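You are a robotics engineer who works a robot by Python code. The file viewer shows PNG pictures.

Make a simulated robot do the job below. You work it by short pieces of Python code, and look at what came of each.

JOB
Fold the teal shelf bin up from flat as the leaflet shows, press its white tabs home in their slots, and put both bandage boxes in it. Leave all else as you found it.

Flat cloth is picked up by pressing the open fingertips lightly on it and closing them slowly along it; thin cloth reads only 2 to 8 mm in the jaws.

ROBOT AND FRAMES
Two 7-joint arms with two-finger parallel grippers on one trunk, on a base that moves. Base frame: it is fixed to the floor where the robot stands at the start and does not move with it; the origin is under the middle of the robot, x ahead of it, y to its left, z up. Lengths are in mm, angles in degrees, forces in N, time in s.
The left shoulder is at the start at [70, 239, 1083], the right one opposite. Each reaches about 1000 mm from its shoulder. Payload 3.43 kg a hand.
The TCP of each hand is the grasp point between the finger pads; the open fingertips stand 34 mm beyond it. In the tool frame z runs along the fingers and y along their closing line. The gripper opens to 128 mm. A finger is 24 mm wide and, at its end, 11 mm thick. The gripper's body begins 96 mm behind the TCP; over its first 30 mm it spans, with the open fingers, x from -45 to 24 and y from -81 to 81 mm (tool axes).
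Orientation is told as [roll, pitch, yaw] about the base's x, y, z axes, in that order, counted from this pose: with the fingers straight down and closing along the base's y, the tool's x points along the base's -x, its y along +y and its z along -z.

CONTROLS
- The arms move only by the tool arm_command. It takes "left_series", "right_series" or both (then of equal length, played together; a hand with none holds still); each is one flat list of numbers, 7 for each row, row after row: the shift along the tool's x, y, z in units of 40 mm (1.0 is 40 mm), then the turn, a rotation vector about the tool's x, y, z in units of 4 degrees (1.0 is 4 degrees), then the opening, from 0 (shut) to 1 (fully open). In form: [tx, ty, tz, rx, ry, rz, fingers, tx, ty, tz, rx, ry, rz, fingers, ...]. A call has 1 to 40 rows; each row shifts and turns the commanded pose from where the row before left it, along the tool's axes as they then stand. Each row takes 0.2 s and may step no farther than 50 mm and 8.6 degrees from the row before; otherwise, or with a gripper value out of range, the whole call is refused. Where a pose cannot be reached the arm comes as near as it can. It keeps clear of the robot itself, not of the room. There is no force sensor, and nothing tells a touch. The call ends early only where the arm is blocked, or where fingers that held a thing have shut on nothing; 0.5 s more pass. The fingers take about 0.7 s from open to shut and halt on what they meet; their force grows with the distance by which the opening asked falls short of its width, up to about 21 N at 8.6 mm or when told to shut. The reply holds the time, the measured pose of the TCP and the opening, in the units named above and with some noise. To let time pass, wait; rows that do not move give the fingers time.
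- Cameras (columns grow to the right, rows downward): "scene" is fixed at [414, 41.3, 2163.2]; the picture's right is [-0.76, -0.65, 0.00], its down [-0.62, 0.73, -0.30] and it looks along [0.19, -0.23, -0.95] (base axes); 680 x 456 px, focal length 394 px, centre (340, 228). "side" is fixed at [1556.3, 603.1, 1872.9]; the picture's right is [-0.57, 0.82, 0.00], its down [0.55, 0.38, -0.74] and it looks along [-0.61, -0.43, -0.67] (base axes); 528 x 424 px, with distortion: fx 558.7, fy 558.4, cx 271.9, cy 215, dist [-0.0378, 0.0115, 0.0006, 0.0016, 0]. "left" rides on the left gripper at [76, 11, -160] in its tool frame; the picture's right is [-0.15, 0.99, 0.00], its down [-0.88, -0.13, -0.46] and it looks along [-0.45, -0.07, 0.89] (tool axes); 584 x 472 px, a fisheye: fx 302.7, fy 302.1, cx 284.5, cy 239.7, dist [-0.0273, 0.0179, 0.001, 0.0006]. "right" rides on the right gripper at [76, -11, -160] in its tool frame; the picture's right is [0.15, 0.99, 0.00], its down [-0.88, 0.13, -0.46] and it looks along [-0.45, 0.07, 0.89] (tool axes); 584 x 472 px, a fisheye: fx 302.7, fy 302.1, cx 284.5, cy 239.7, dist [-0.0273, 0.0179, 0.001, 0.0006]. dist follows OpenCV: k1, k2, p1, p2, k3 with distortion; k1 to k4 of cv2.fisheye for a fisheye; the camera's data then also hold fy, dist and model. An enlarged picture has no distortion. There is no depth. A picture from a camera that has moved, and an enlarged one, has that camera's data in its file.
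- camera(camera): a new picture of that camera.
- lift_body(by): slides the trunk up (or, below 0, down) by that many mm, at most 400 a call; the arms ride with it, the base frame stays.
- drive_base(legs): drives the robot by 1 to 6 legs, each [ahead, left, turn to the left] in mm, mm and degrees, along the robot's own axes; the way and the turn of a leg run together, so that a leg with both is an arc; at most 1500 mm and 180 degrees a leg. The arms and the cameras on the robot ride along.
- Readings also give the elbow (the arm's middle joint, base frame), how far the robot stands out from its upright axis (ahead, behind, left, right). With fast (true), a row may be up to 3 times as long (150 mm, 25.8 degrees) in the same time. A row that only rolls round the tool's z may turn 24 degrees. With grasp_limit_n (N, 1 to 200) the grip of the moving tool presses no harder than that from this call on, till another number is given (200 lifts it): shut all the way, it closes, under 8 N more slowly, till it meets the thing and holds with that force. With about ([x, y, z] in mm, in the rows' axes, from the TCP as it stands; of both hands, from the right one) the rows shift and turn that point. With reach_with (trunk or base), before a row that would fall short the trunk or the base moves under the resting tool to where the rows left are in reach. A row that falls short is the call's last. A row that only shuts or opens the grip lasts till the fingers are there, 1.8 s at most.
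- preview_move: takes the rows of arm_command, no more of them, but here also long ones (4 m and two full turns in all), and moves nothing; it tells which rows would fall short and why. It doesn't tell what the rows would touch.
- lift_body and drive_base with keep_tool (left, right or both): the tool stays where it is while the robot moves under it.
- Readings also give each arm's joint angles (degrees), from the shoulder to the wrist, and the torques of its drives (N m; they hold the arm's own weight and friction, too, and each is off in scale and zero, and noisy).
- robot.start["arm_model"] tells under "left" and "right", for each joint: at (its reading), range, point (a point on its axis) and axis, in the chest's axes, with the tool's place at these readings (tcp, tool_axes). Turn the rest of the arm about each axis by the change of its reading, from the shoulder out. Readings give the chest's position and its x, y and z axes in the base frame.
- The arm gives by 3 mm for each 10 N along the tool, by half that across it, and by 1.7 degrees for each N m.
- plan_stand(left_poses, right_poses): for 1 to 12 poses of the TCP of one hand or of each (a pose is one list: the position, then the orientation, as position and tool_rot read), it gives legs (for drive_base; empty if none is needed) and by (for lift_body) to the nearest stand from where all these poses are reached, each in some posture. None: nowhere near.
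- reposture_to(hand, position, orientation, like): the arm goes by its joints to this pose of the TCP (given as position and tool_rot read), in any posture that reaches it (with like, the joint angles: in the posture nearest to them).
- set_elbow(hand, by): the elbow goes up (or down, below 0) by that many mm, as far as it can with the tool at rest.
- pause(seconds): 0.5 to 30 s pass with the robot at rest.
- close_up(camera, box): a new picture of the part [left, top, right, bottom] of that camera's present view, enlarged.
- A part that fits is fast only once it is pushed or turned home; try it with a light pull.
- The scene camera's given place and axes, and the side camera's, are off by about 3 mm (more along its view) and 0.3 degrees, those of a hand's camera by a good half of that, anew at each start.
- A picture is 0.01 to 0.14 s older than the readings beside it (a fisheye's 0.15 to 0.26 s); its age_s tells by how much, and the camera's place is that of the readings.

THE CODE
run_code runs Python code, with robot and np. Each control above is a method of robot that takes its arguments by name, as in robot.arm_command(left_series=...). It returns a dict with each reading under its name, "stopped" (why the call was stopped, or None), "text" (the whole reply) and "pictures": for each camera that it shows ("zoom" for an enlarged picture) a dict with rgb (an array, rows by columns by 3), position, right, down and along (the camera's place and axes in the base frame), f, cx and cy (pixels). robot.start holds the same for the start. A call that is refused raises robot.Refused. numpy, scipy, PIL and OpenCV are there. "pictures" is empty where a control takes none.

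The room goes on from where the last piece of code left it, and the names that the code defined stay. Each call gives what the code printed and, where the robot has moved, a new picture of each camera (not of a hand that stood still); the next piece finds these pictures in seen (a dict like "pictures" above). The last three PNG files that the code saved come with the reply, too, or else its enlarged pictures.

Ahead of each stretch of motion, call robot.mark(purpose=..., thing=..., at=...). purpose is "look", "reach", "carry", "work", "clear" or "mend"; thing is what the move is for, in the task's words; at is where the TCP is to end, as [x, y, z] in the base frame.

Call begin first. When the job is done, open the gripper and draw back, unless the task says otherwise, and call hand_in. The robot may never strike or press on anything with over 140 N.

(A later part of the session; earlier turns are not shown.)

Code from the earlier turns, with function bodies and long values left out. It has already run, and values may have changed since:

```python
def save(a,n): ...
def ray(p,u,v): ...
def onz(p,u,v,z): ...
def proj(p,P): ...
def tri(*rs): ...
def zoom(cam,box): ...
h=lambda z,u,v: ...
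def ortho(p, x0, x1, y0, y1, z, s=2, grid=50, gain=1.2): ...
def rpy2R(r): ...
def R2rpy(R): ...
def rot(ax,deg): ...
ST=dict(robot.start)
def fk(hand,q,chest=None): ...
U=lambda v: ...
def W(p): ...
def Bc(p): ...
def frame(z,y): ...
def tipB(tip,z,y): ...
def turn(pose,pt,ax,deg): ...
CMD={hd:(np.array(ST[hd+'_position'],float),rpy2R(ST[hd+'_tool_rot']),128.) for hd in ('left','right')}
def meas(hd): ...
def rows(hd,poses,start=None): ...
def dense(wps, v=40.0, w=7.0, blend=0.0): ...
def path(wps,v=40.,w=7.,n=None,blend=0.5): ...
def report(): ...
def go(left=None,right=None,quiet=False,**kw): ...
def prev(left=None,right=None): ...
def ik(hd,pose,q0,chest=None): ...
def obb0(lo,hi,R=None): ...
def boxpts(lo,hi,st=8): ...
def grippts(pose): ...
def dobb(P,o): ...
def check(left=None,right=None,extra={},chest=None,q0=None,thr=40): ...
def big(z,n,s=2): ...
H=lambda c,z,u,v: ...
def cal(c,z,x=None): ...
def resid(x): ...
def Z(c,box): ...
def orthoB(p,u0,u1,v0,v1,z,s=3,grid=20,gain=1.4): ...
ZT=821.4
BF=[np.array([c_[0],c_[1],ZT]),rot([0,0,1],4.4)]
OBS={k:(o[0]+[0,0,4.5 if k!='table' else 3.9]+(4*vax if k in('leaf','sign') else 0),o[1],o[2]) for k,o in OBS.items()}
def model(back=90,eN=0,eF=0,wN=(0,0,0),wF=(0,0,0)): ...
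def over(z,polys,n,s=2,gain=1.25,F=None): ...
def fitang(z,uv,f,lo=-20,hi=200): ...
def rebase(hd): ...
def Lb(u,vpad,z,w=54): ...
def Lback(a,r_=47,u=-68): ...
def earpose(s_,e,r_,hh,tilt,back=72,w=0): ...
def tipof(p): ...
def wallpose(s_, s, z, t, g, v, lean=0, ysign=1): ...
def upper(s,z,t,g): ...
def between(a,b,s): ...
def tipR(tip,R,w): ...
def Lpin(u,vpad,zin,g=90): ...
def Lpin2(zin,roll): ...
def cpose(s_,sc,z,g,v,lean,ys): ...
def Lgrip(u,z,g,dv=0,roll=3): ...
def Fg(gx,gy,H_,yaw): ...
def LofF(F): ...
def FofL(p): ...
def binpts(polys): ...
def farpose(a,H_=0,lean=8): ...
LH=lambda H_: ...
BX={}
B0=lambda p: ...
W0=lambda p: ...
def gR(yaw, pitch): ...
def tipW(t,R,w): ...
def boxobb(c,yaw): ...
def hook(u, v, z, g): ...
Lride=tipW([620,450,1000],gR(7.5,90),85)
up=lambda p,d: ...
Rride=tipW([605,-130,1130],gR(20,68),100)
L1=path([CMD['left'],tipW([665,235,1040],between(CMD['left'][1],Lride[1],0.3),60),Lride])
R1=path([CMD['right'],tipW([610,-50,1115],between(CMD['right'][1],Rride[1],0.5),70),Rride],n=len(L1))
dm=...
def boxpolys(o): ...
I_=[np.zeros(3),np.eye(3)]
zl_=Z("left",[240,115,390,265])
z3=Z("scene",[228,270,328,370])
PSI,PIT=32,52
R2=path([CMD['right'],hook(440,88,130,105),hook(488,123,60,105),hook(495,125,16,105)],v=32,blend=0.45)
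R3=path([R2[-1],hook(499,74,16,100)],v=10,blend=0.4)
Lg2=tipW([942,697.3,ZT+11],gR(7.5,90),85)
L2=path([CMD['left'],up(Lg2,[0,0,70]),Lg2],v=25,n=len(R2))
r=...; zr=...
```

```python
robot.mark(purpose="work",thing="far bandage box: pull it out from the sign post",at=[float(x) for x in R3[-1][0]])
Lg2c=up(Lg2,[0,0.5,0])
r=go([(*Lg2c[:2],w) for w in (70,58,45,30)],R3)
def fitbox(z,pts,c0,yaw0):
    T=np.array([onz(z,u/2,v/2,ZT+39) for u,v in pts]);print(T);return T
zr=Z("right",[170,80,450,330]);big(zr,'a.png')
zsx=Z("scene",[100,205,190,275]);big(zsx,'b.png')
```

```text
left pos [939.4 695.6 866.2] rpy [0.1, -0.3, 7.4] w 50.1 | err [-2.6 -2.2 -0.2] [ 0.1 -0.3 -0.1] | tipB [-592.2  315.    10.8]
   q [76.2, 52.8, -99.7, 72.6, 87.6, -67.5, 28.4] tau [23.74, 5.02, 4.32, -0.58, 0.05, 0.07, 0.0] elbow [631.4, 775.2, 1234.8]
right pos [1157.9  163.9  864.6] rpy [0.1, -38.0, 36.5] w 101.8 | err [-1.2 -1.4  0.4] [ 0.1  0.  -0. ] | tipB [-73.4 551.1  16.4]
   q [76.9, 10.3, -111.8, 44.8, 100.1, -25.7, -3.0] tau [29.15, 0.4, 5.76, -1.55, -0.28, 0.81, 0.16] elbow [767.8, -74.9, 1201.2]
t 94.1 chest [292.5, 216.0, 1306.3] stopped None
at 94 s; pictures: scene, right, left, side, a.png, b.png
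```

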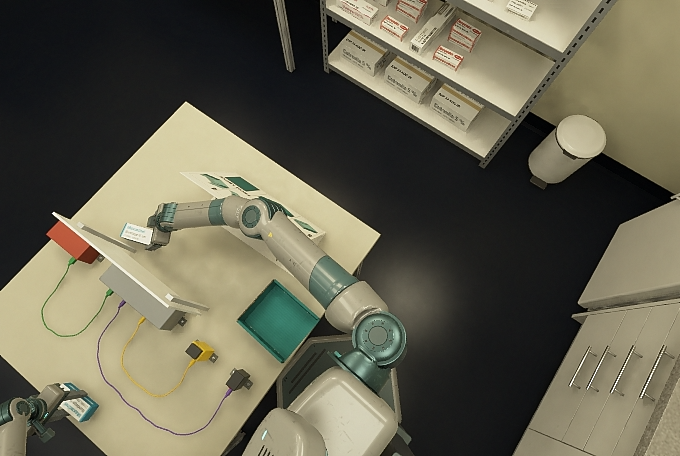

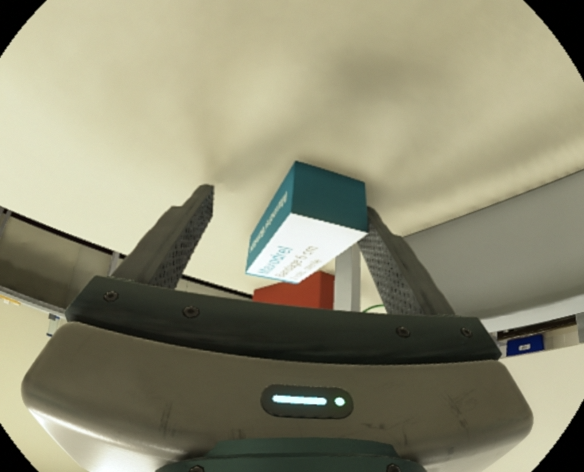

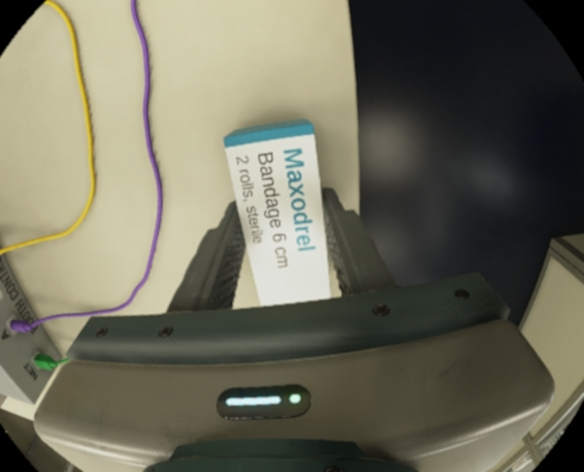

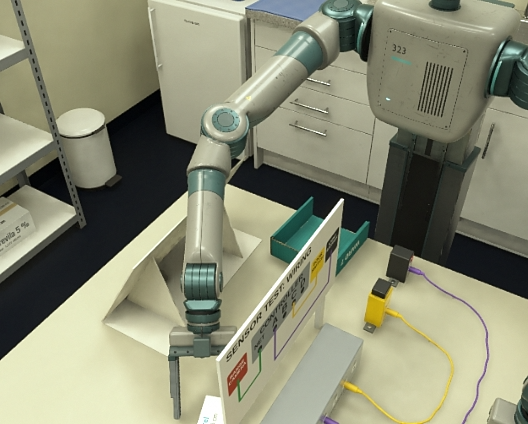

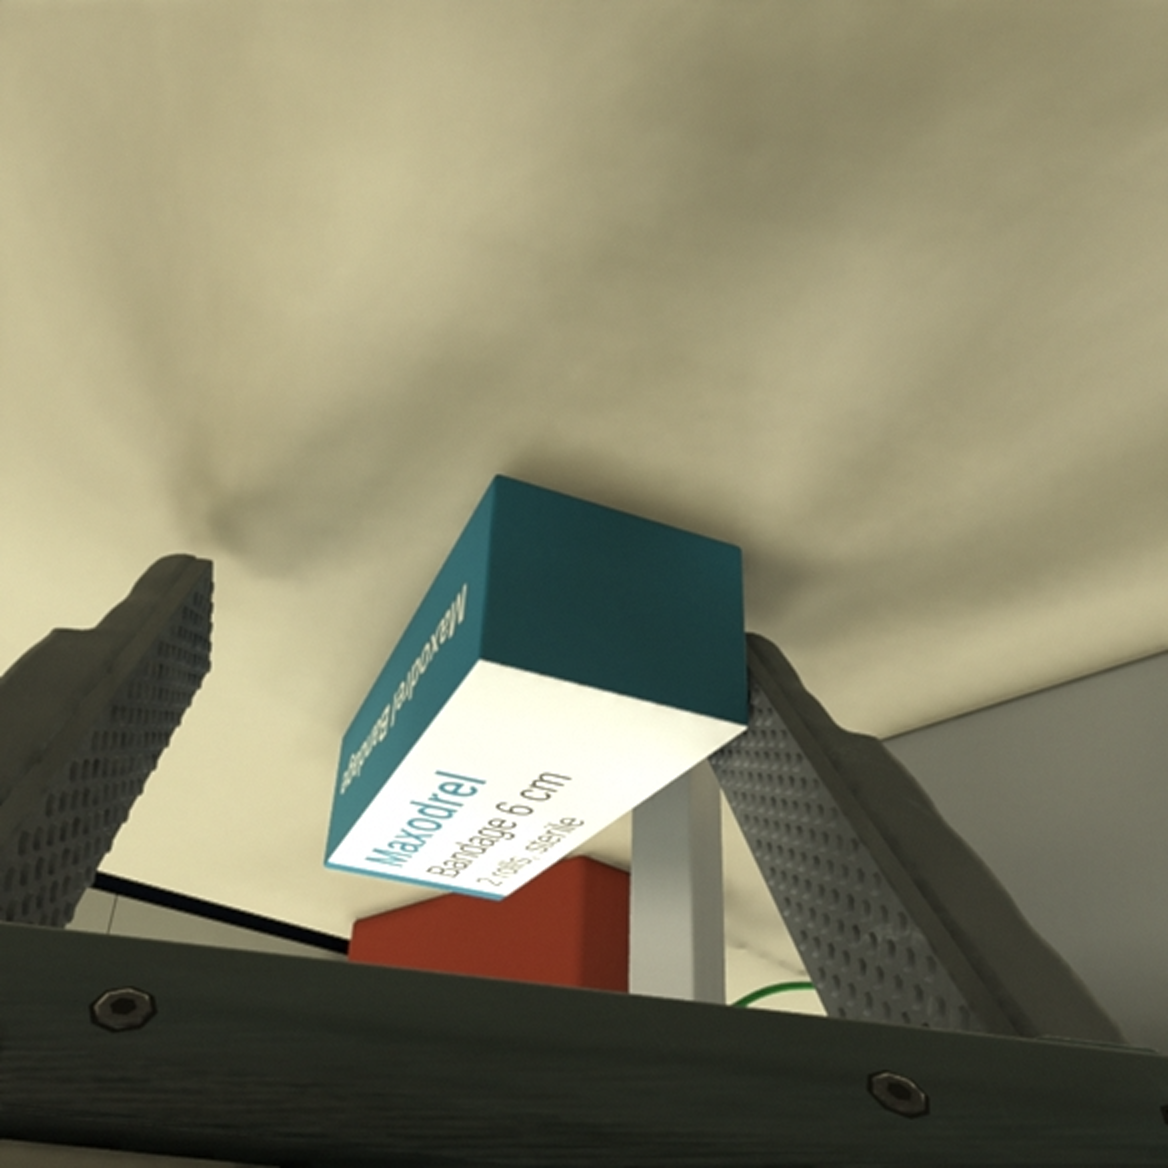

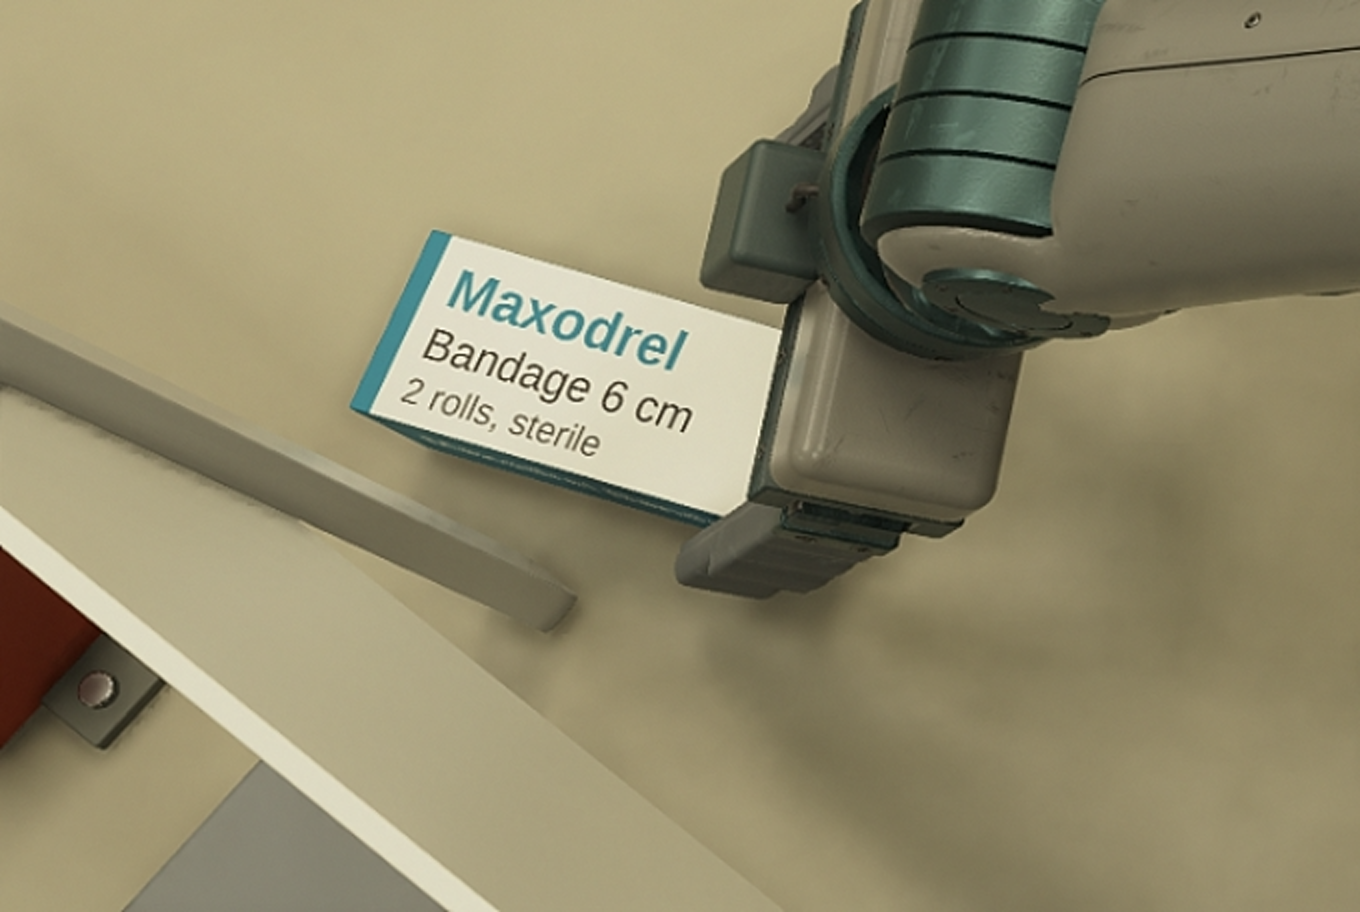

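```python
T=fitbox(zsx,[(433,230),(350,407),(780,329),(722,517)],0,0)
d=U((T[0]-T[2])+(T[1]-T[3]));yaw1=np.degrees(np.arctan2(d[1],d[0]));c1=(T[0]+T[1])/2-62*d-[0,0,19.5];print(c1,yaw1,B0(c1))
over(zr,boxpolys(boxobb(c1,yaw1)),'a.png',gain=1,F=I_)
PIT=62;Rq=gR(yaw1,PIT);OFF=-12
Rg=tipW([*(c1+OFF*d)[:2],ZT+13],Rq,70)
mid=tipW([*(c1-38*d-8*Rq[:,1])[:2],ZT+15],gR(yaw1+3,55),86)
R4=path([CMD['right'],mid,Rg],v=12,w=4,blend=0.35)
q=check(None,R4,extra={'b1':boxobb(c1,yaw1)},thr=60)
print([round(float(dobb(grippts(p),boxobb(c1,yaw1)).min()),1) for p in R4])
relR=(Rq.T@(c1-Rg[0]),Rq.T@rot([0,0,1],yaw1))
def heldpts(p,rel_): return (boxpts([-62,-25.5,-19.5],[62,25.5,19.5],8)@rel_[1].T+rel_[0])@p[1].T+p[0]
Rg_=(*Rg[:2],30)
R5=path([Rg_,up(Rg_,[-6,-8,30]),tipW(W0([490,15,90]),Rq,30),tipW(W0([440,-5,125]),Rq,30)],v=25)
check(None,R5,q0=q,thr=60)
print({k:round(min(float(dobb(heldpts(p,relR),o).min()) for p in R5),1) for k,o in OBS.items()})
DB=np.array([-230,-18,0.])
for s_ in (0.33,0.66,1):
    check([up(CMD['left'],DB*s_+[0,0,150])],[up(R5[-1],DB*s_)],chest=(np.array(ST['chest position'])+DB*s_,np.eye(3)),q0=q,thr=70)
r=robot.preview_move(right_series=rows('right',R4+R5));print(r['text'])
```

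```text
[[1257.1  207.5  860.4]
 [1235.9  254.2  860.4]
 [1165.4  165.8  860.4]
 [1138.   210.3  860.4]]
[1190.   205.3  840.9] 24.283593781653455 [541.7  58.   23.4]
{('right', 'grip', 'table'): (7.4, 6), ('right', 'grip', 'sign'): (14.0, 6), ('right', 'arm', 'sign'): (54.9, 6), ('right', 'grip', 'post2'): (9.9, 6), ('right', 'arm', 'leaf'): (19.9, 0), ('right', 'grip', 'b1'): (-0.2, 0)}
right n 7 q min [  75.9   -3.8 -122.2   23.1   91.2  -40.2   -2. ] max [  81.     9.3 -112.2   49.3  103.9  -24.8   22.8]
[-0.2, 3.3, 6.8, 8.3, 8.8, 9.3, 9.5]
{('right', 'grip', 'table'): (11.0, 0), ('right', 'grip', 'sign'): (14.9, 0), ('right', 'arm', 'sign'): (55.8, 0), ('right', 'grip', 'post2'): (29.4, 0)}
right n 9 q min [  76.7   -2.9 -127.8   25.5   86.5  -39.9    5.5] max [  99.    17.4 -114.5   77.3  103.3  -35.2   42.9]
{'table': 3.6, 'black': 438.8, 'yellow': 315.2, 'sign': 48.9, 'post': 209.3, 'post2': 23.5, 'ctrl': 83.3, 'leaf': 171.4, 'gusset': 308.4, 'gussetb': 321.2, 'leafbase': 136.1, 'red': 68.0}
{}
left n 1 q min [ 88.9  56.6 -97.4  78.9  91.1 -81.9  29.8] max [ 88.9  56.6 -97.4  78.9  91.1 -81.9  29.8]
right n 1 q min [  98.9   17.3 -128.3   77.3   86.7  -35.    43. ] max [  98.9   17.3 -128.3   77.3   86.7  -35.    43. ]
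{('right', 'grip', 'post'): (65.9, 0)}
left n 1 q min [ 88.9  56.6 -97.4  78.9  91.1 -81.9  29.8] max [ 88.9  56.6 -97.4  78.9  91.1 -81.9  29.8]
right n 1 q min [  98.9   17.3 -128.3   77.3   86.7  -35.    43. ] max [  98.9   17.3 -128.3   77.3   86.7  -35.    43. ]
{}
left n 1 q min [ 88.9  56.6 -97.4  78.9  91.1 -81.9  29.8] max [ 88.9  56.6 -97.4  78.9  91.1 -81.9  29.8]
right n 1 q min [  98.9   17.3 -128.3   77.3   86.7  -35.    43. ] max [  98.9   17.3 -128.3   77.3   86.7  -35.    43. ]
every row is in reach
at 94 s; pictures: scene, side, a.png
```

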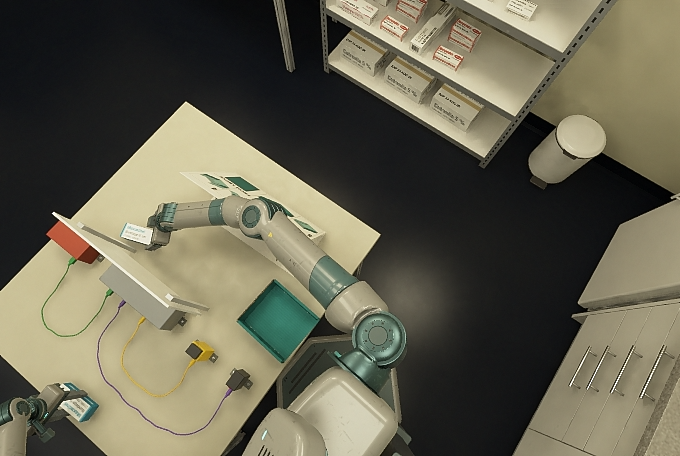

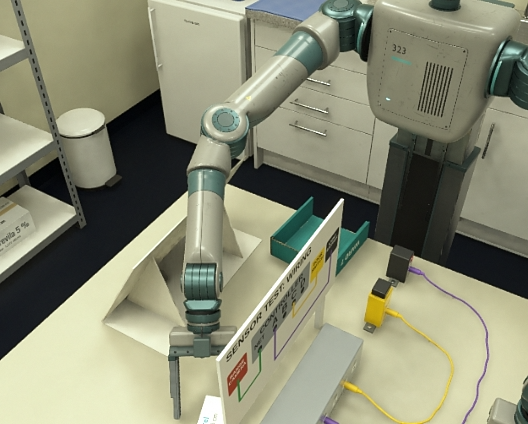

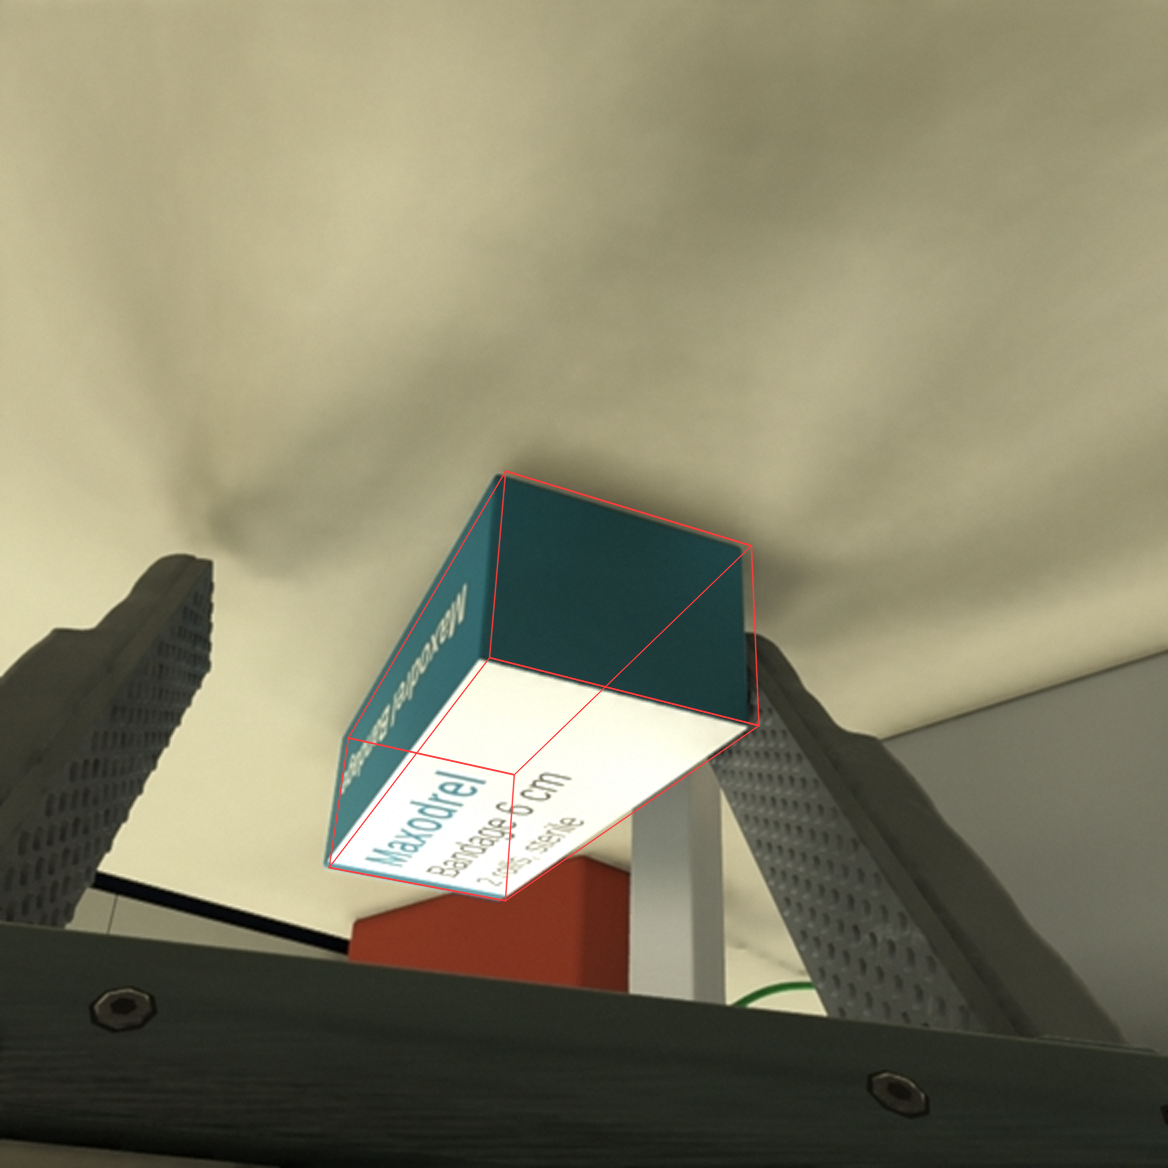

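```python
PIT=60;Rq=gR(yaw1,PIT);OFF=-20
Rg=tipW([*(c1+OFF*d-1.0*Rq[:,1])[:2],ZT+13],Rq,68)
mid=tipW([*(c1-40*d-10*Rq[:,1])[:2],ZT+15],gR(yaw1+3,55),86)
R4=path([CMD['right'],mid,Rg],v=12,w=4,blend=0.35)+[(*Rg[:2],w) for w in (56,44,30,30)]
check(None,R4,thr=30)
relR=(Rq.T@(c1-1.0*Rq[:,1]-Rg[0]),Rq.T@rot([0,0,1],yaw1))
relL=(Lg2c[1].T@(np.array([943,698,ZT+19.5])-Lg2c[0]),Lg2c[1].T@rot([0,0,1],7.5))
robot.mark(purpose="reach",thing="far bandage box",at=[float(x) for x in Rg[0]])
r=go(None,R4)
if not r['stopped'] and 47<ST['right_width']<53:
    Rg_=CMD['right']
    R5=path([Rg_,up(Rg_,[-5,-7,30]),tipW(W0([485,12,90]),Rq,30),tipW(W0([440,-5,125]),Rq,30)],v=25)
    L5=path([CMD['left'],up(CMD['left'],[0,-3,50]),tipW([925,600,ZT+160],gR(-25,90),30)],v=28)
    check(L5,R5)
    robot.mark(purpose="carry",thing="both bandage boxes, to the teal shelf bin",at=[592.,67.,866.])
    r=go(L5,R5)
```

```text
{('right', 'grip', 'table'): (7.0, 5), ('right', 'grip', 'sign'): (19.2, 9), ('right', 'grip', 'post2'): (17.0, 5), ('right', 'arm', 'leaf'): (20.2, 0)}
right n 10 q min [  76.8    0.9 -123.    35.3   90.3  -34.9   -1.2] max [  81.4    9.3 -112.5   50.1   99.8  -24.8   24.6]
left pos [939.3 695.7 866.2] rpy [0.1, -0.2, 7.4] w 50.1 | err [-2.7 -2.1 -0.2] [ 0.1 -0.2 -0.1] | tipB [-592.3  314.9   10.8]
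   q [76.2, 52.8, -99.7, 72.6, 87.6, -67.5, 28.5] tau [23.75, 4.94, 4.26, -0.04, -0.05, 0.14, -0.1] elbow [631.4, 775.2, 1234.8]
right pos [1156.6  188.6  864.6] rpy [-0.1, -29.9, 24.2] w 50.3 | err [-0.1 -0.6  0.8] [-0.1  0.1 -0.1] | tipB [-92.5 548.4  13.7]
   q [79.1, 2.0, -117.9, 38.2, 96.2, -34.8, 17.7] tau [28.92, 0.54, 5.29, -2.53, -0.15, 0.37, -0.06] elbow [773.9, -11.8, 1211.6]
t 97.0 chest [292.5, 216.4, 1306.3] stopped None
{('left', 'grip', 'table'): (15.6, 0), ('right', 'grip', 'table'): (10.5, 0), ('right', 'grip', 'sign'): (19.9, 0), ('right', 'grip', 'post2'): (33.2, 0)}
left n 9 q min [ 76.4  52.1 -99.5  71.   88.3 -81.9  12.7] max [ 89.5  54.3 -97.7  90.7  89.5 -68.2  28.2]
right n 9 q min [  78.7    1.6 -127.2   36.6   81.1  -35.4   15.5] max [  98.6   18.6 -117.    79.2   97.2  -34.    47.1]
left pos [ 925.   597.1 1017. ] rpy [0.1, 0.0, -25.1] w 50.1 | err [ 0.  -2.9  1.6] [ 0.1 -0.  -0.1] | tipB [-493.7  300.7  161.6]
   q [89.0, 53.6, -96.4, 91.8, 88.8, -82.7, 13.2] tau [24.41, 0.56, 6.18, 0.24, -0.15, 0.04, 0.05] elbow [635.0, 779.3, 1300.3]
right pos [1075.4  125.3  976.8] rpy [-0.1, -29.9, 24.2] w 50.3 | err [-2.7 -2.2  1. ] [-0.1  0.1 -0.1] | tipB [-29.  467.3 125.9]
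   q [97.2, 20.3, -123.4, 80.8, 77.6, -37.4, 48.1] tau [26.47, 0.11, 9.66, -2.65, -0.55, 0.65, 0.07] elbow [767.4, -150.0, 1338.3]
t 100.1 chest [292.5, 215.7, 1306.2] stopped None
at 100 s; pictures: scene, right, left, side
```

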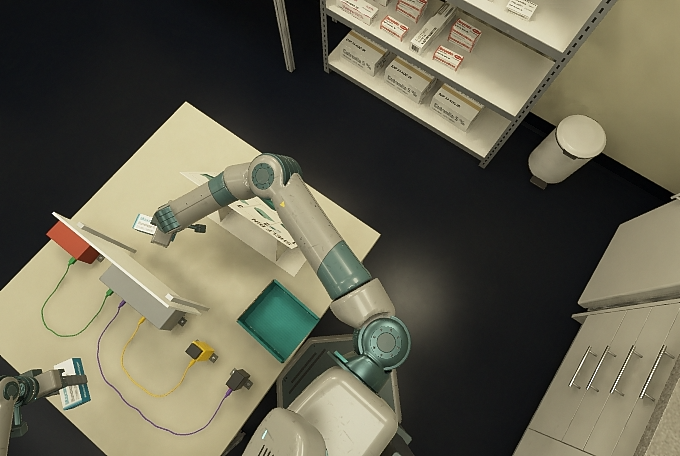

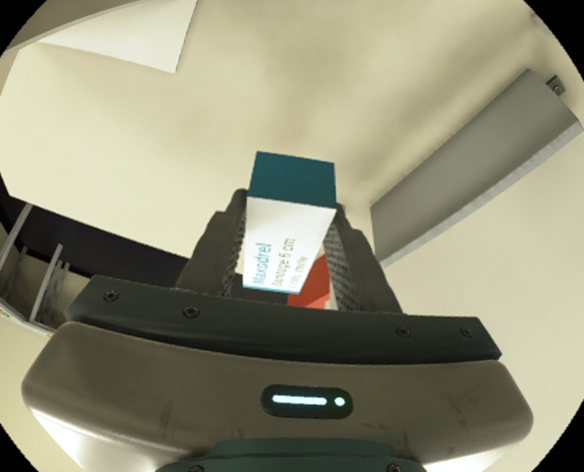

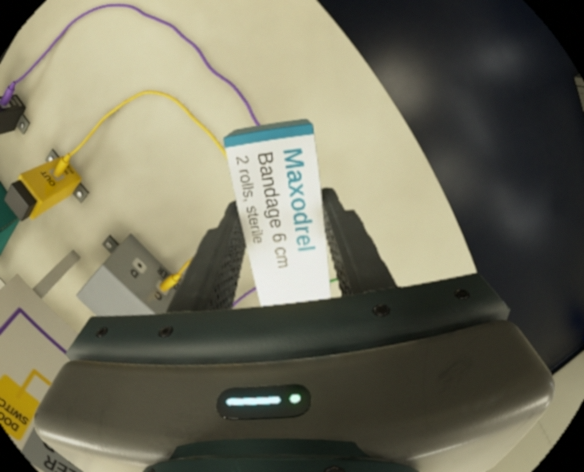

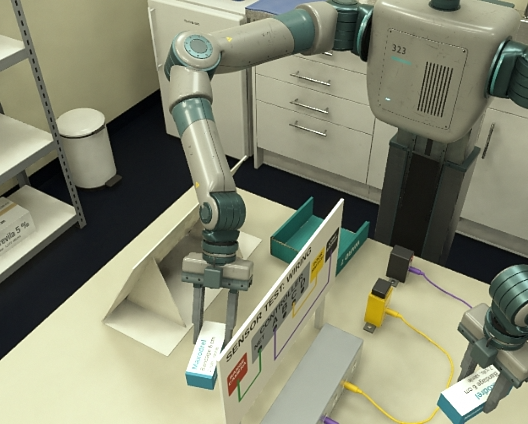

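```python
def place(cx,cy,dz,yaw,rel_,w=30):
    R=rot([0,0,1],yaw)@rel_[1].T;return (np.array([cx,cy,ZT+2.5+19.5+dz])-R@rel_[0],R,w)
def binobb(lo,hi):
    lo=np.array(lo,float);hi=np.array(hi,float);return (W((lo+hi)/2),BF[1].copy(),(hi-lo)/2)
BINO={'wl':binobb([-92,-97,0],[-79,97,67]),'wr':binobb([79,-97,0],[92,97,67]),'wb':binobb([-88,96,0],[88,102,66])}
def plans():
    R6=path([CMD['right'],place(700,112,115,35,relR),place(615,112,105,65,relR),place(592,104,88,89.9,relR),place(592,104,70,89.9,relR)],v=34)
    L6=path([CMD['left'],place(668,400,135,-75,relL)],v=30,n=len(R6))
    return L6,R6
DB=np.array([-260,-20,0.]);keep=dict(CMD)
dm=min(min(dobb(np.r_[grippts(up(CMD['right'],DB*s_)),heldpts(up(CMD['right'],DB*s_),relR)],o).min() for o in {**OBS,**BINO}.values()) for s_ in np.linspace(0,1,15));print('ride',dm)
if dm>35:
    r=robot.drive_base(legs=[[-260,-20,0]]);ST.update(r);print(r['stopped'],r['robot x, y, heading'])
    rebase('left');rebase('right');report()
L6,R6=plans();R7=path([R6[-1],place(592,104,0,89.9,relR)],v=18)
q=check(L6,R6+R7,extra=BINO,thr=50)
print({k:round(min(float(dobb(heldpts(p,relR),o).min()) for p in R6+R7),1) for k,o in {**OBS,**BINO}.items()})
prev(L6,R6+R7);
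```

```text
ride 62.876222413575675
None [29.9, 195.9, 0.2]
left pos [ 667.1  581.5 1017.3] rpy [0.2, 0.0, -25.0] w 50.1 | err [0. 0. 0.] [0. 0. 0.] | tipB [-477.7   42.8  161.9]
   q [89.0, 53.6, -96.4, 91.9, 88.8, -82.7, 13.3] tau [24.62, 1.6, 6.0, 0.32, -0.13, 0.14, -0.03] elbow [376.9, 760.1, 1300.7]
right pos [819.6 110.3 976.7] rpy [-0.2, -29.9, 24.5] w 50.3 | err [0. 0. 0.] [0. 0. 0.] | tipB [-13.6 211.5 125.8]
   q [97.2, 20.3, -123.4, 80.8, 77.5, -37.3, 48.1] tau [28.03, 0.74, 9.42, -2.61, -0.43, 0.56, 0.05] elbow [512.3, -165.2, 1340.3]
t 102.9 chest [36.8, 195.6, 1307.6] stopped None
{('right', 'grip', 'table'): (9.5, 20), ('right', 'grip', 'leaf'): (48.8, 12), ('right', 'arm', 'leaf'): (46.5, 18), ('right', 'grip', 'wr'): (13.3, 20)}
left n 15 q min [ 87.7  36.6 -97.   91.   87.5 -82.5 -17.1] max [ 88.7  53.1 -96.5  94.8  88.9 -81.8  12.6]
right n 21 q min [  91.4   20.5 -147.    81.5   57.1  -39.1  -45.2] max [ 111.6   37.9 -123.6  115.8  111.9  -11.4   61.9]
{'table': 2.5, 'black': 109.1, 'yellow': 133.0, 'sign': 67.3, 'post': 57.2, 'post2': 287.0, 'ctrl': 122.0, 'leaf': 166.6, 'gusset': 110.2, 'gussetb': 142.0, 'leafbase': 103.7, 'red': 338.7, 'wl': 17.1, 'wr': 16.9, 'wb': 46.7}
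every row is in reach
at 103 s; pictures: scene, right, left, side
```

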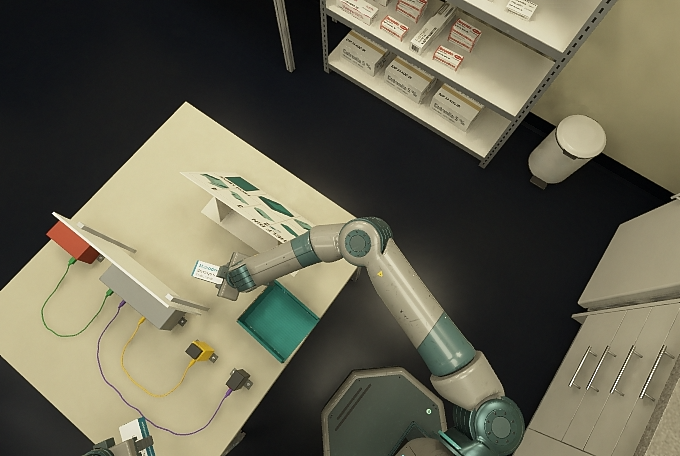

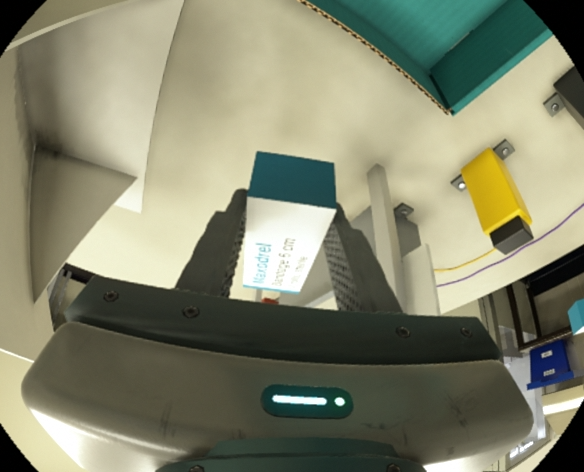

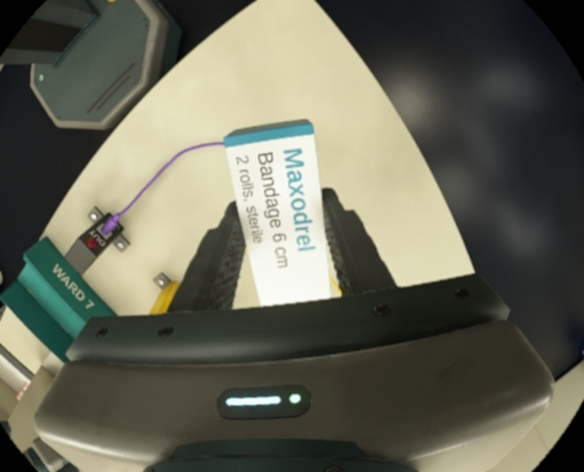

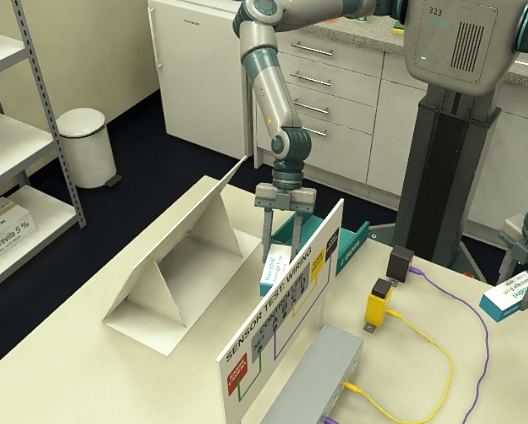

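```python
r=go(L6,R6)
def heldobb(hd,rel_):
    p=meas(hd);return (p[0]+p[1]@rel_[0],p[1]@rel_[1],np.array([62,25.5,19.5]))
MB=[p@BF[1].T+BF[0] for p in model(87,90,90,(90,90,90),(90,90,90))]
zr=Z("right",[150,40,450,320]);over(zr,boxpolys(heldobb('right',relR))+MB,'a.png',gain=1,F=I_)
z2=Z("side",[250,170,400,300]);over(z2,boxpolys(heldobb('right',relR)),'b.png',gain=1,F=I_)
zl_=Z("left",[180,90,400,310]);over(zl_,boxpolys(heldobb('left',relL)),'c.png',gain=1,F=I_)
```

```text
left pos [ 668.1  401.4 1004.8] rpy [-0.4, -0.1, -74.9] w 50.1 | err [0.4 0.4 0.9] [-0.2  0.4  0.1] | tipB [-297.4   43.9  149.4]
   q [87.2, 36.9, -96.1, 94.8, 87.2, -82.5, -16.9] tau [26.55, 1.19, 5.78, 0.86, -0.09, 0.12, 0.04] elbow [458.7, 668.0, 1289.2]
right pos [592.6  66.4 936.3] rpy [0.0, -30.0, 89.8] w 50.3 | err [ 0.7 -0.6 -0. ] [-0.  -0.  -0.1] | tipB [ 20.7 -30.8  85.5]
   q [91.9, 42.1, -119.9, 106.8, 101.9, -35.8, -36.5] tau [20.99, 0.01, 8.35, 1.04, -0.01, 0.6, 0.06] elbow [435.2, -308.8, 1306.2]
t 107.2 chest [35.7, 194.0, 1308.3] stopped None
at 107 s; pictures: scene, right, left, side, a.png, b.png, c.png
```

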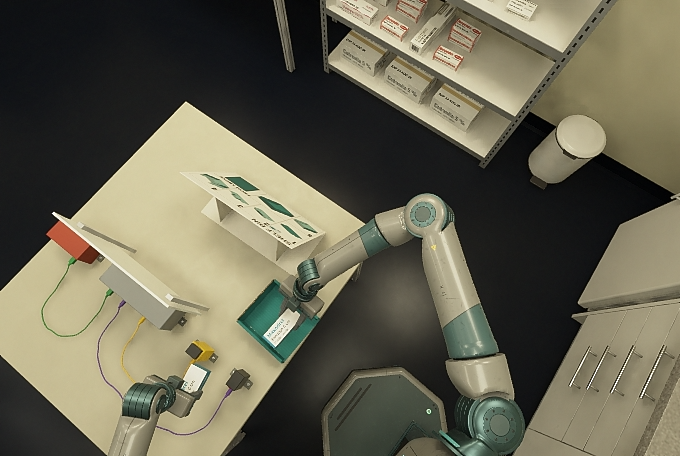

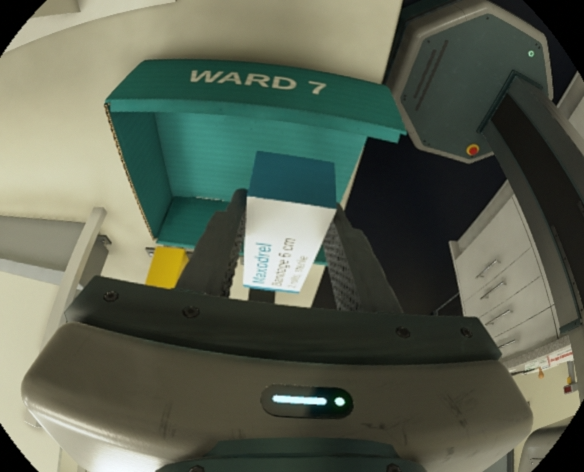

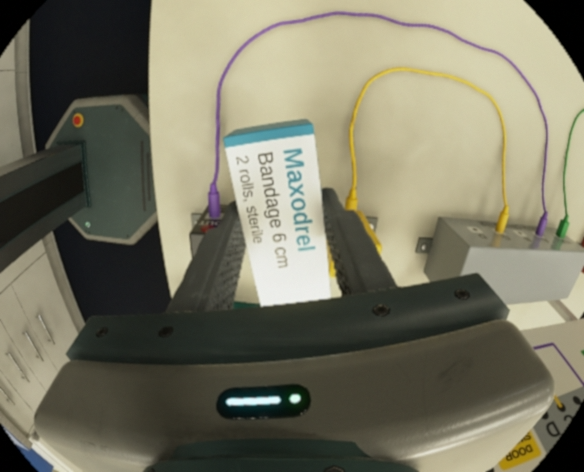

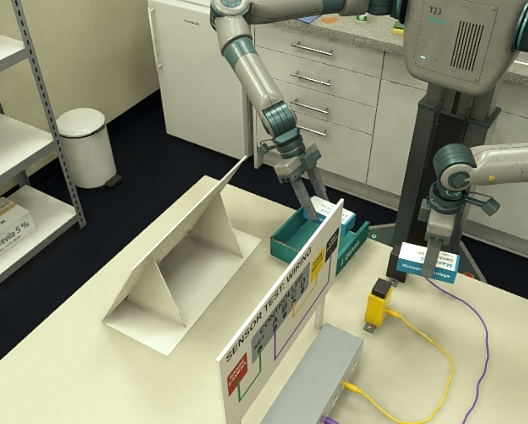

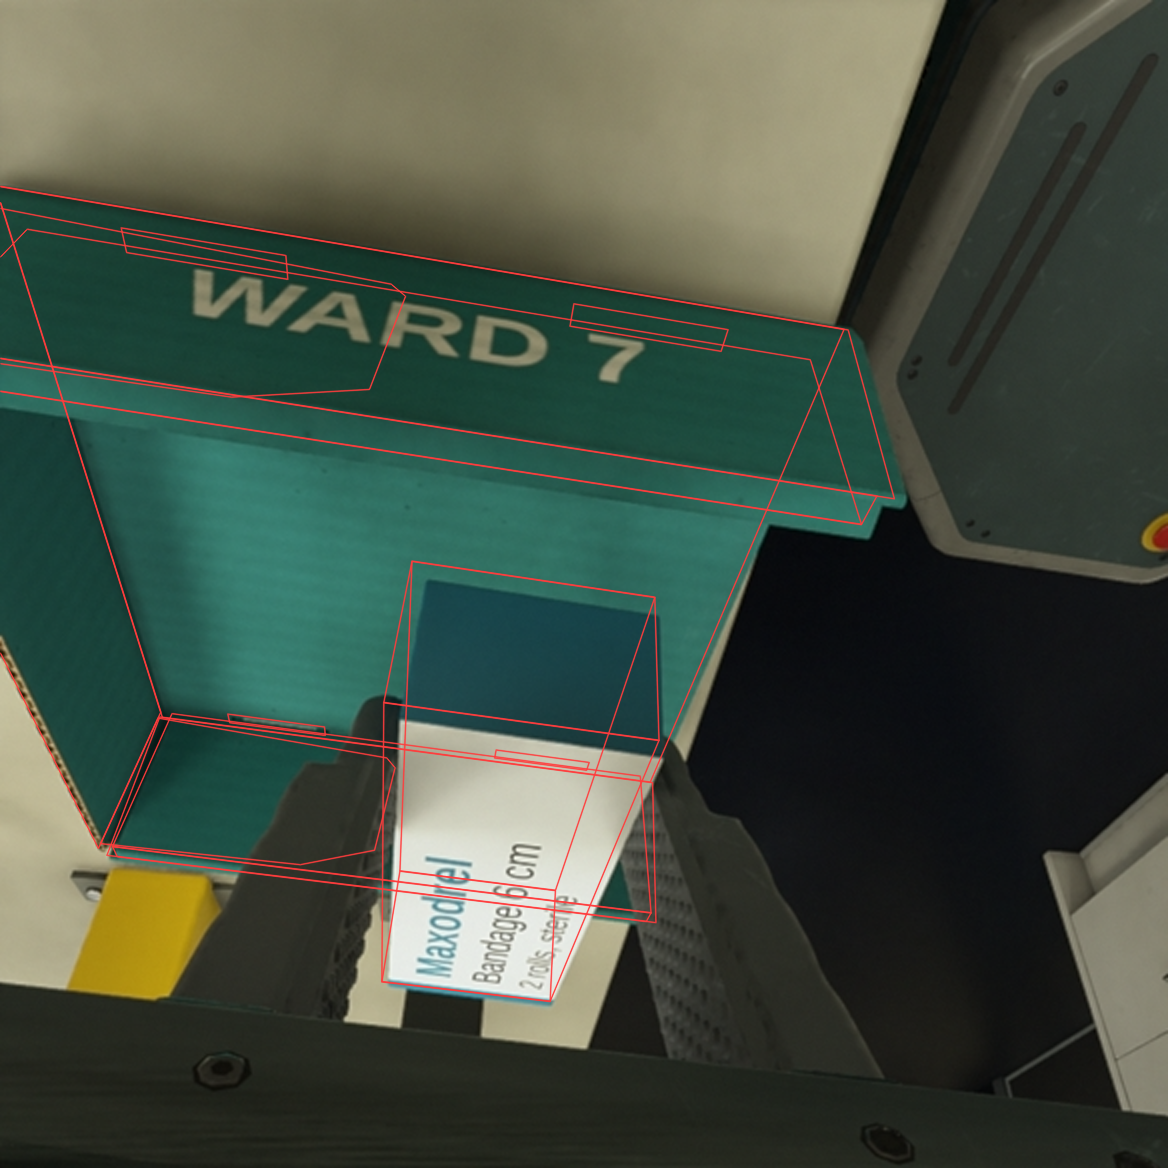

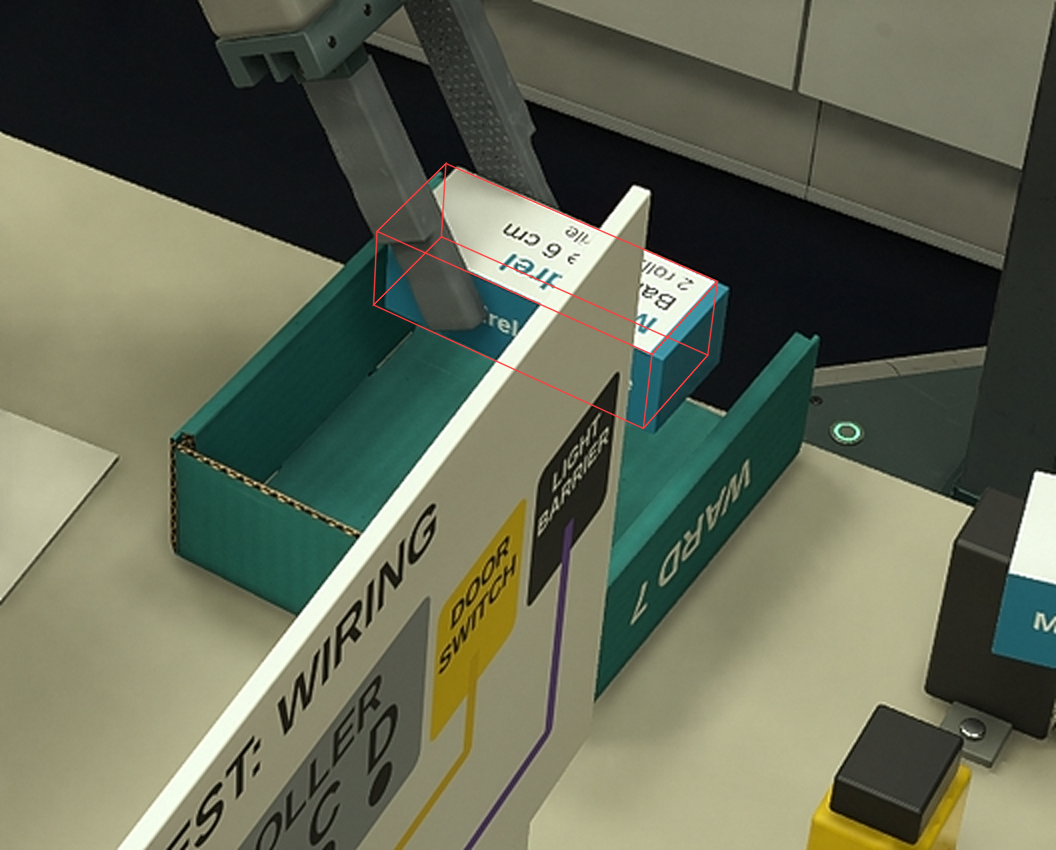

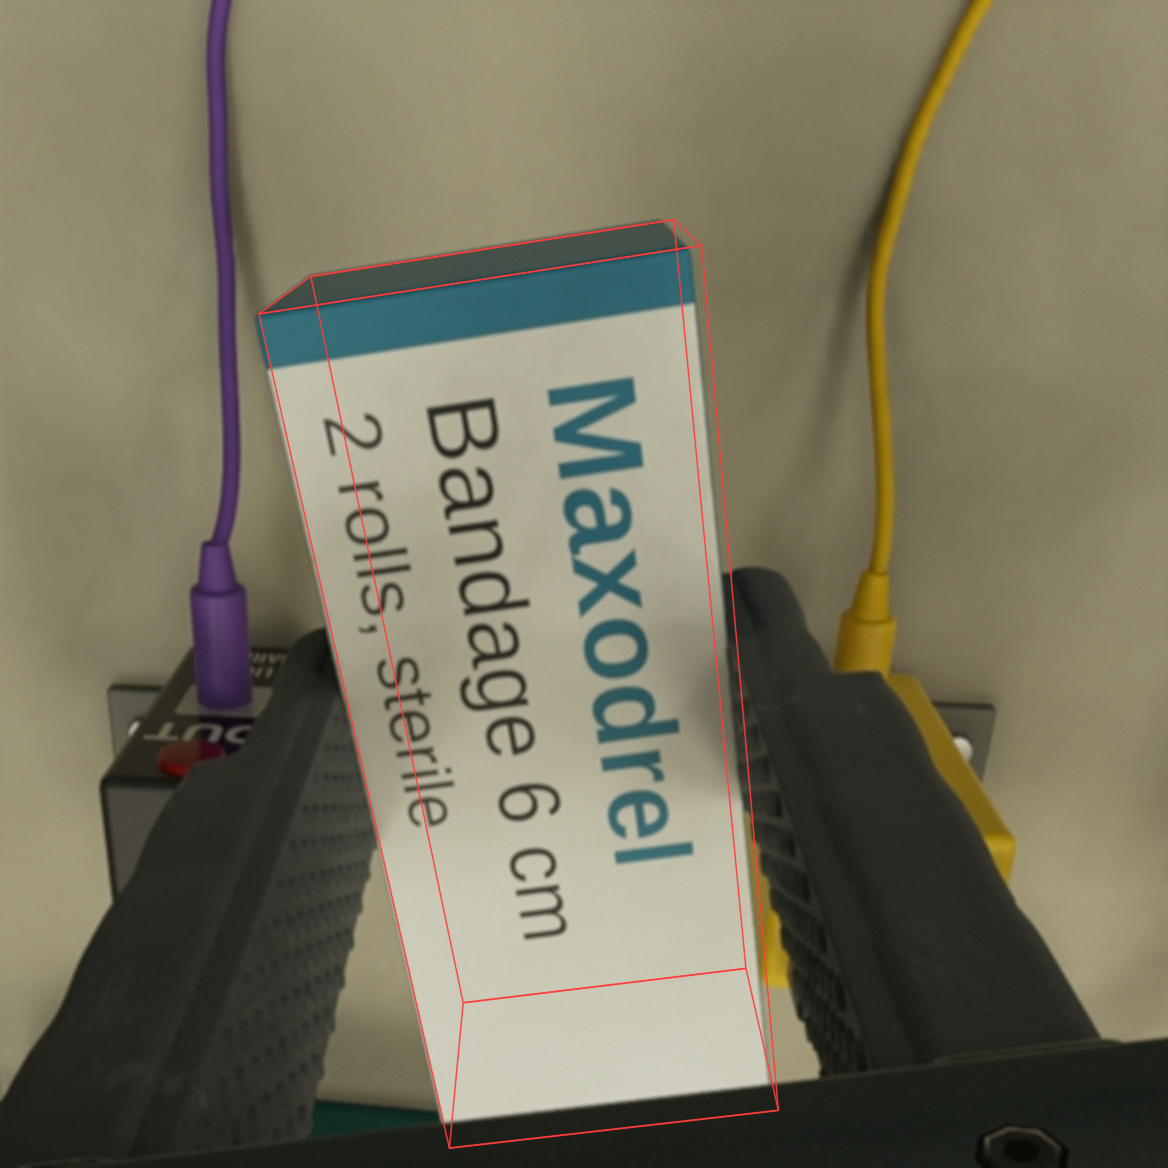

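```python
R7=path([CMD['right'],place(592,101.5,50,89.9,relR),place(592,101.5,6,89.9,relR)],v=20,blend=0.35)+[place(592,101.5,z,89.9,relR) for z in (2,-1,-1)]
r=go(None,R7)
robot.mark(purpose="clear",thing="first bandage box",at=[500.,-110.,1040.])
r=go(None,[place(592,101.5,-1,89.9,relR,w) for w in (52,62,70)])
big(Z("side",[250,170,400,300]),'b.png')
```

```text
left pos [ 667.8  399.4 1004.9] rpy [-0.3, -0.1, -74.9] w 50.1 | err [ 0.1 -1.6  1. ] [-0.2  0.3  0.1] | tipB [-295.4   43.6  149.5]
   q [87.5, 37.0, -96.0, 94.9, 87.4, -82.7, -16.8] tau [26.84, -0.13, 5.38, 0.01, -0.21, 0.24, -0.01] elbow [459.5, 667.5, 1286.3]
right pos [593.2  63.  867.8] rpy [0.0, -30.2, 89.8] w 50.3 | err [ 1.3 -1.5  2.5] [ 0.2 -0.  -0.1] | tipB [ 24.  -30.2  17. ]
   q [85.7, 39.8, -121.8, 101.3, 101.1, -30.9, -40.6] tau [17.84, -0.15, 6.23, 0.05, -0.17, -0.04, 0.09] elbow [447.6, -296.7, 1262.4]
t 108.9 chest [35.0, 194.0, 1306.0] stopped None
left pos [ 667.6  401.3 1003.5] rpy [-0.4, -0.1, -74.8] w 50.1 | err [-0.1  0.3 -0.4] [-0.2  0.4  0.2] | tipB [-297.3   43.4  148.1]
   q [87.5, 37.0, -96.0, 94.9, 87.4, -82.7, -16.8] tau [26.91, 0.44, 5.57, 0.23, -0.04, 0.12, -0.06] elbow [459.5, 667.5, 1286.3]
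right pos [594.3  64.3 864.2] rpy [0.1, -30.1, 89.7] w 70.0 | err [ 2.4 -0.2 -1.1] [ 0.1  0.1 -0.1] | tipB [ 22.7 -29.1  13.4]
   q [85.3, 39.6, -121.8, 101.0, 101.1, -30.8, -40.6] tau [21.39, 0.87, 9.56, 0.94, 0.06, 0.34, -0.04] elbow [447.1, -295.4, 1261.4]
t 110.0 chest [36.2, 193.4, 1306.3] stopped None
at 110 s; pictures: scene, right, side, b.png
```

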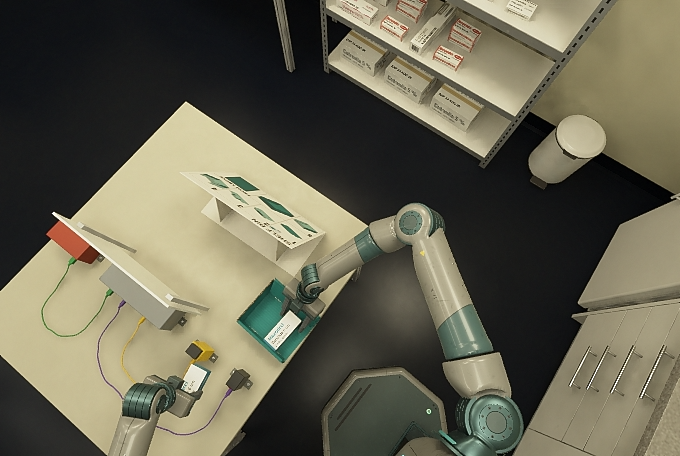

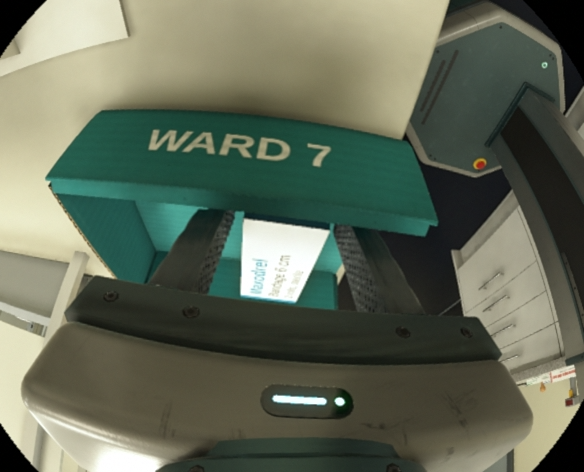

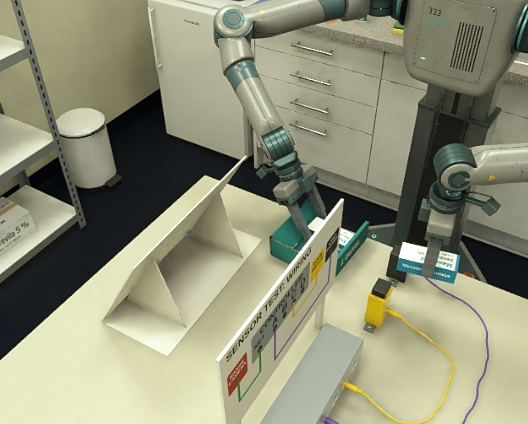

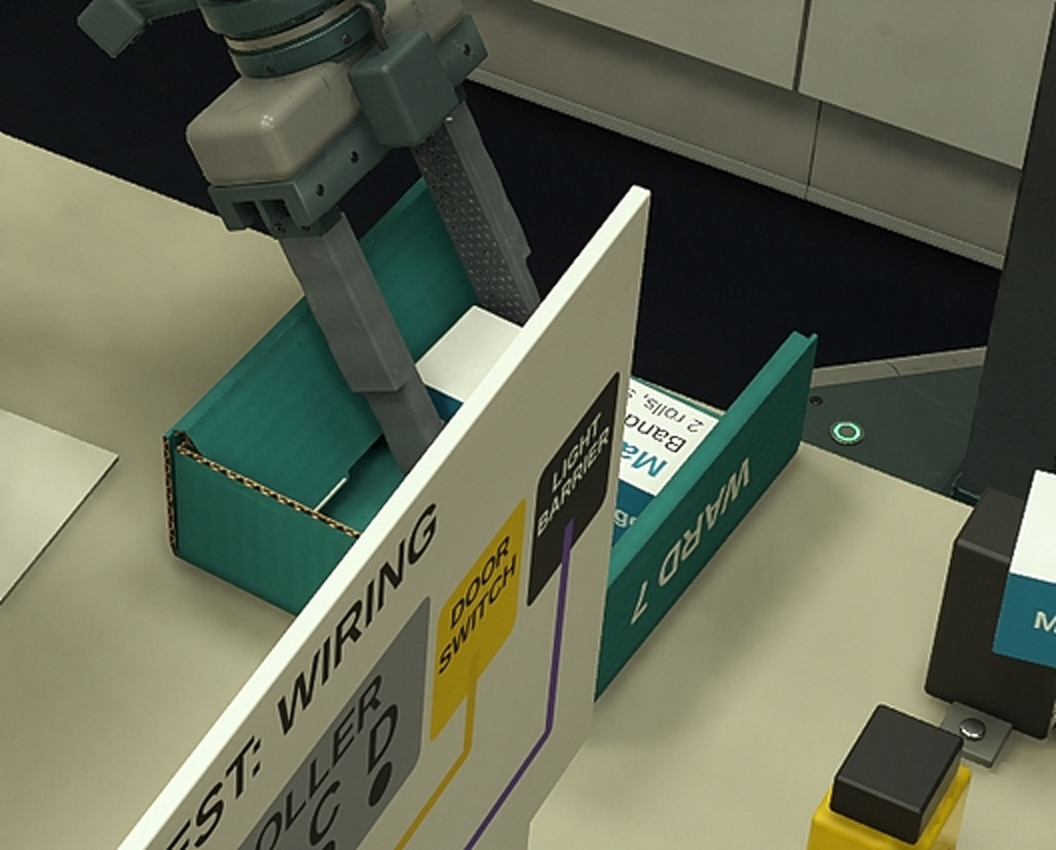

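```python
z2=Z("side",[262,200,342,270]);over(z2,MB,'a.png',gain=1.6,F=I_)
z3=Z("scene",[228,270,328,370]);over(z3,MB,'b.png',gain=1.4,F=I_)
zr=Z("right",[30,80,460,330]);over(zr,MB,'c.png',gain=1.3,F=I_)
```

```text
at 110 s; pictures: a.png, b.png, c.png
```

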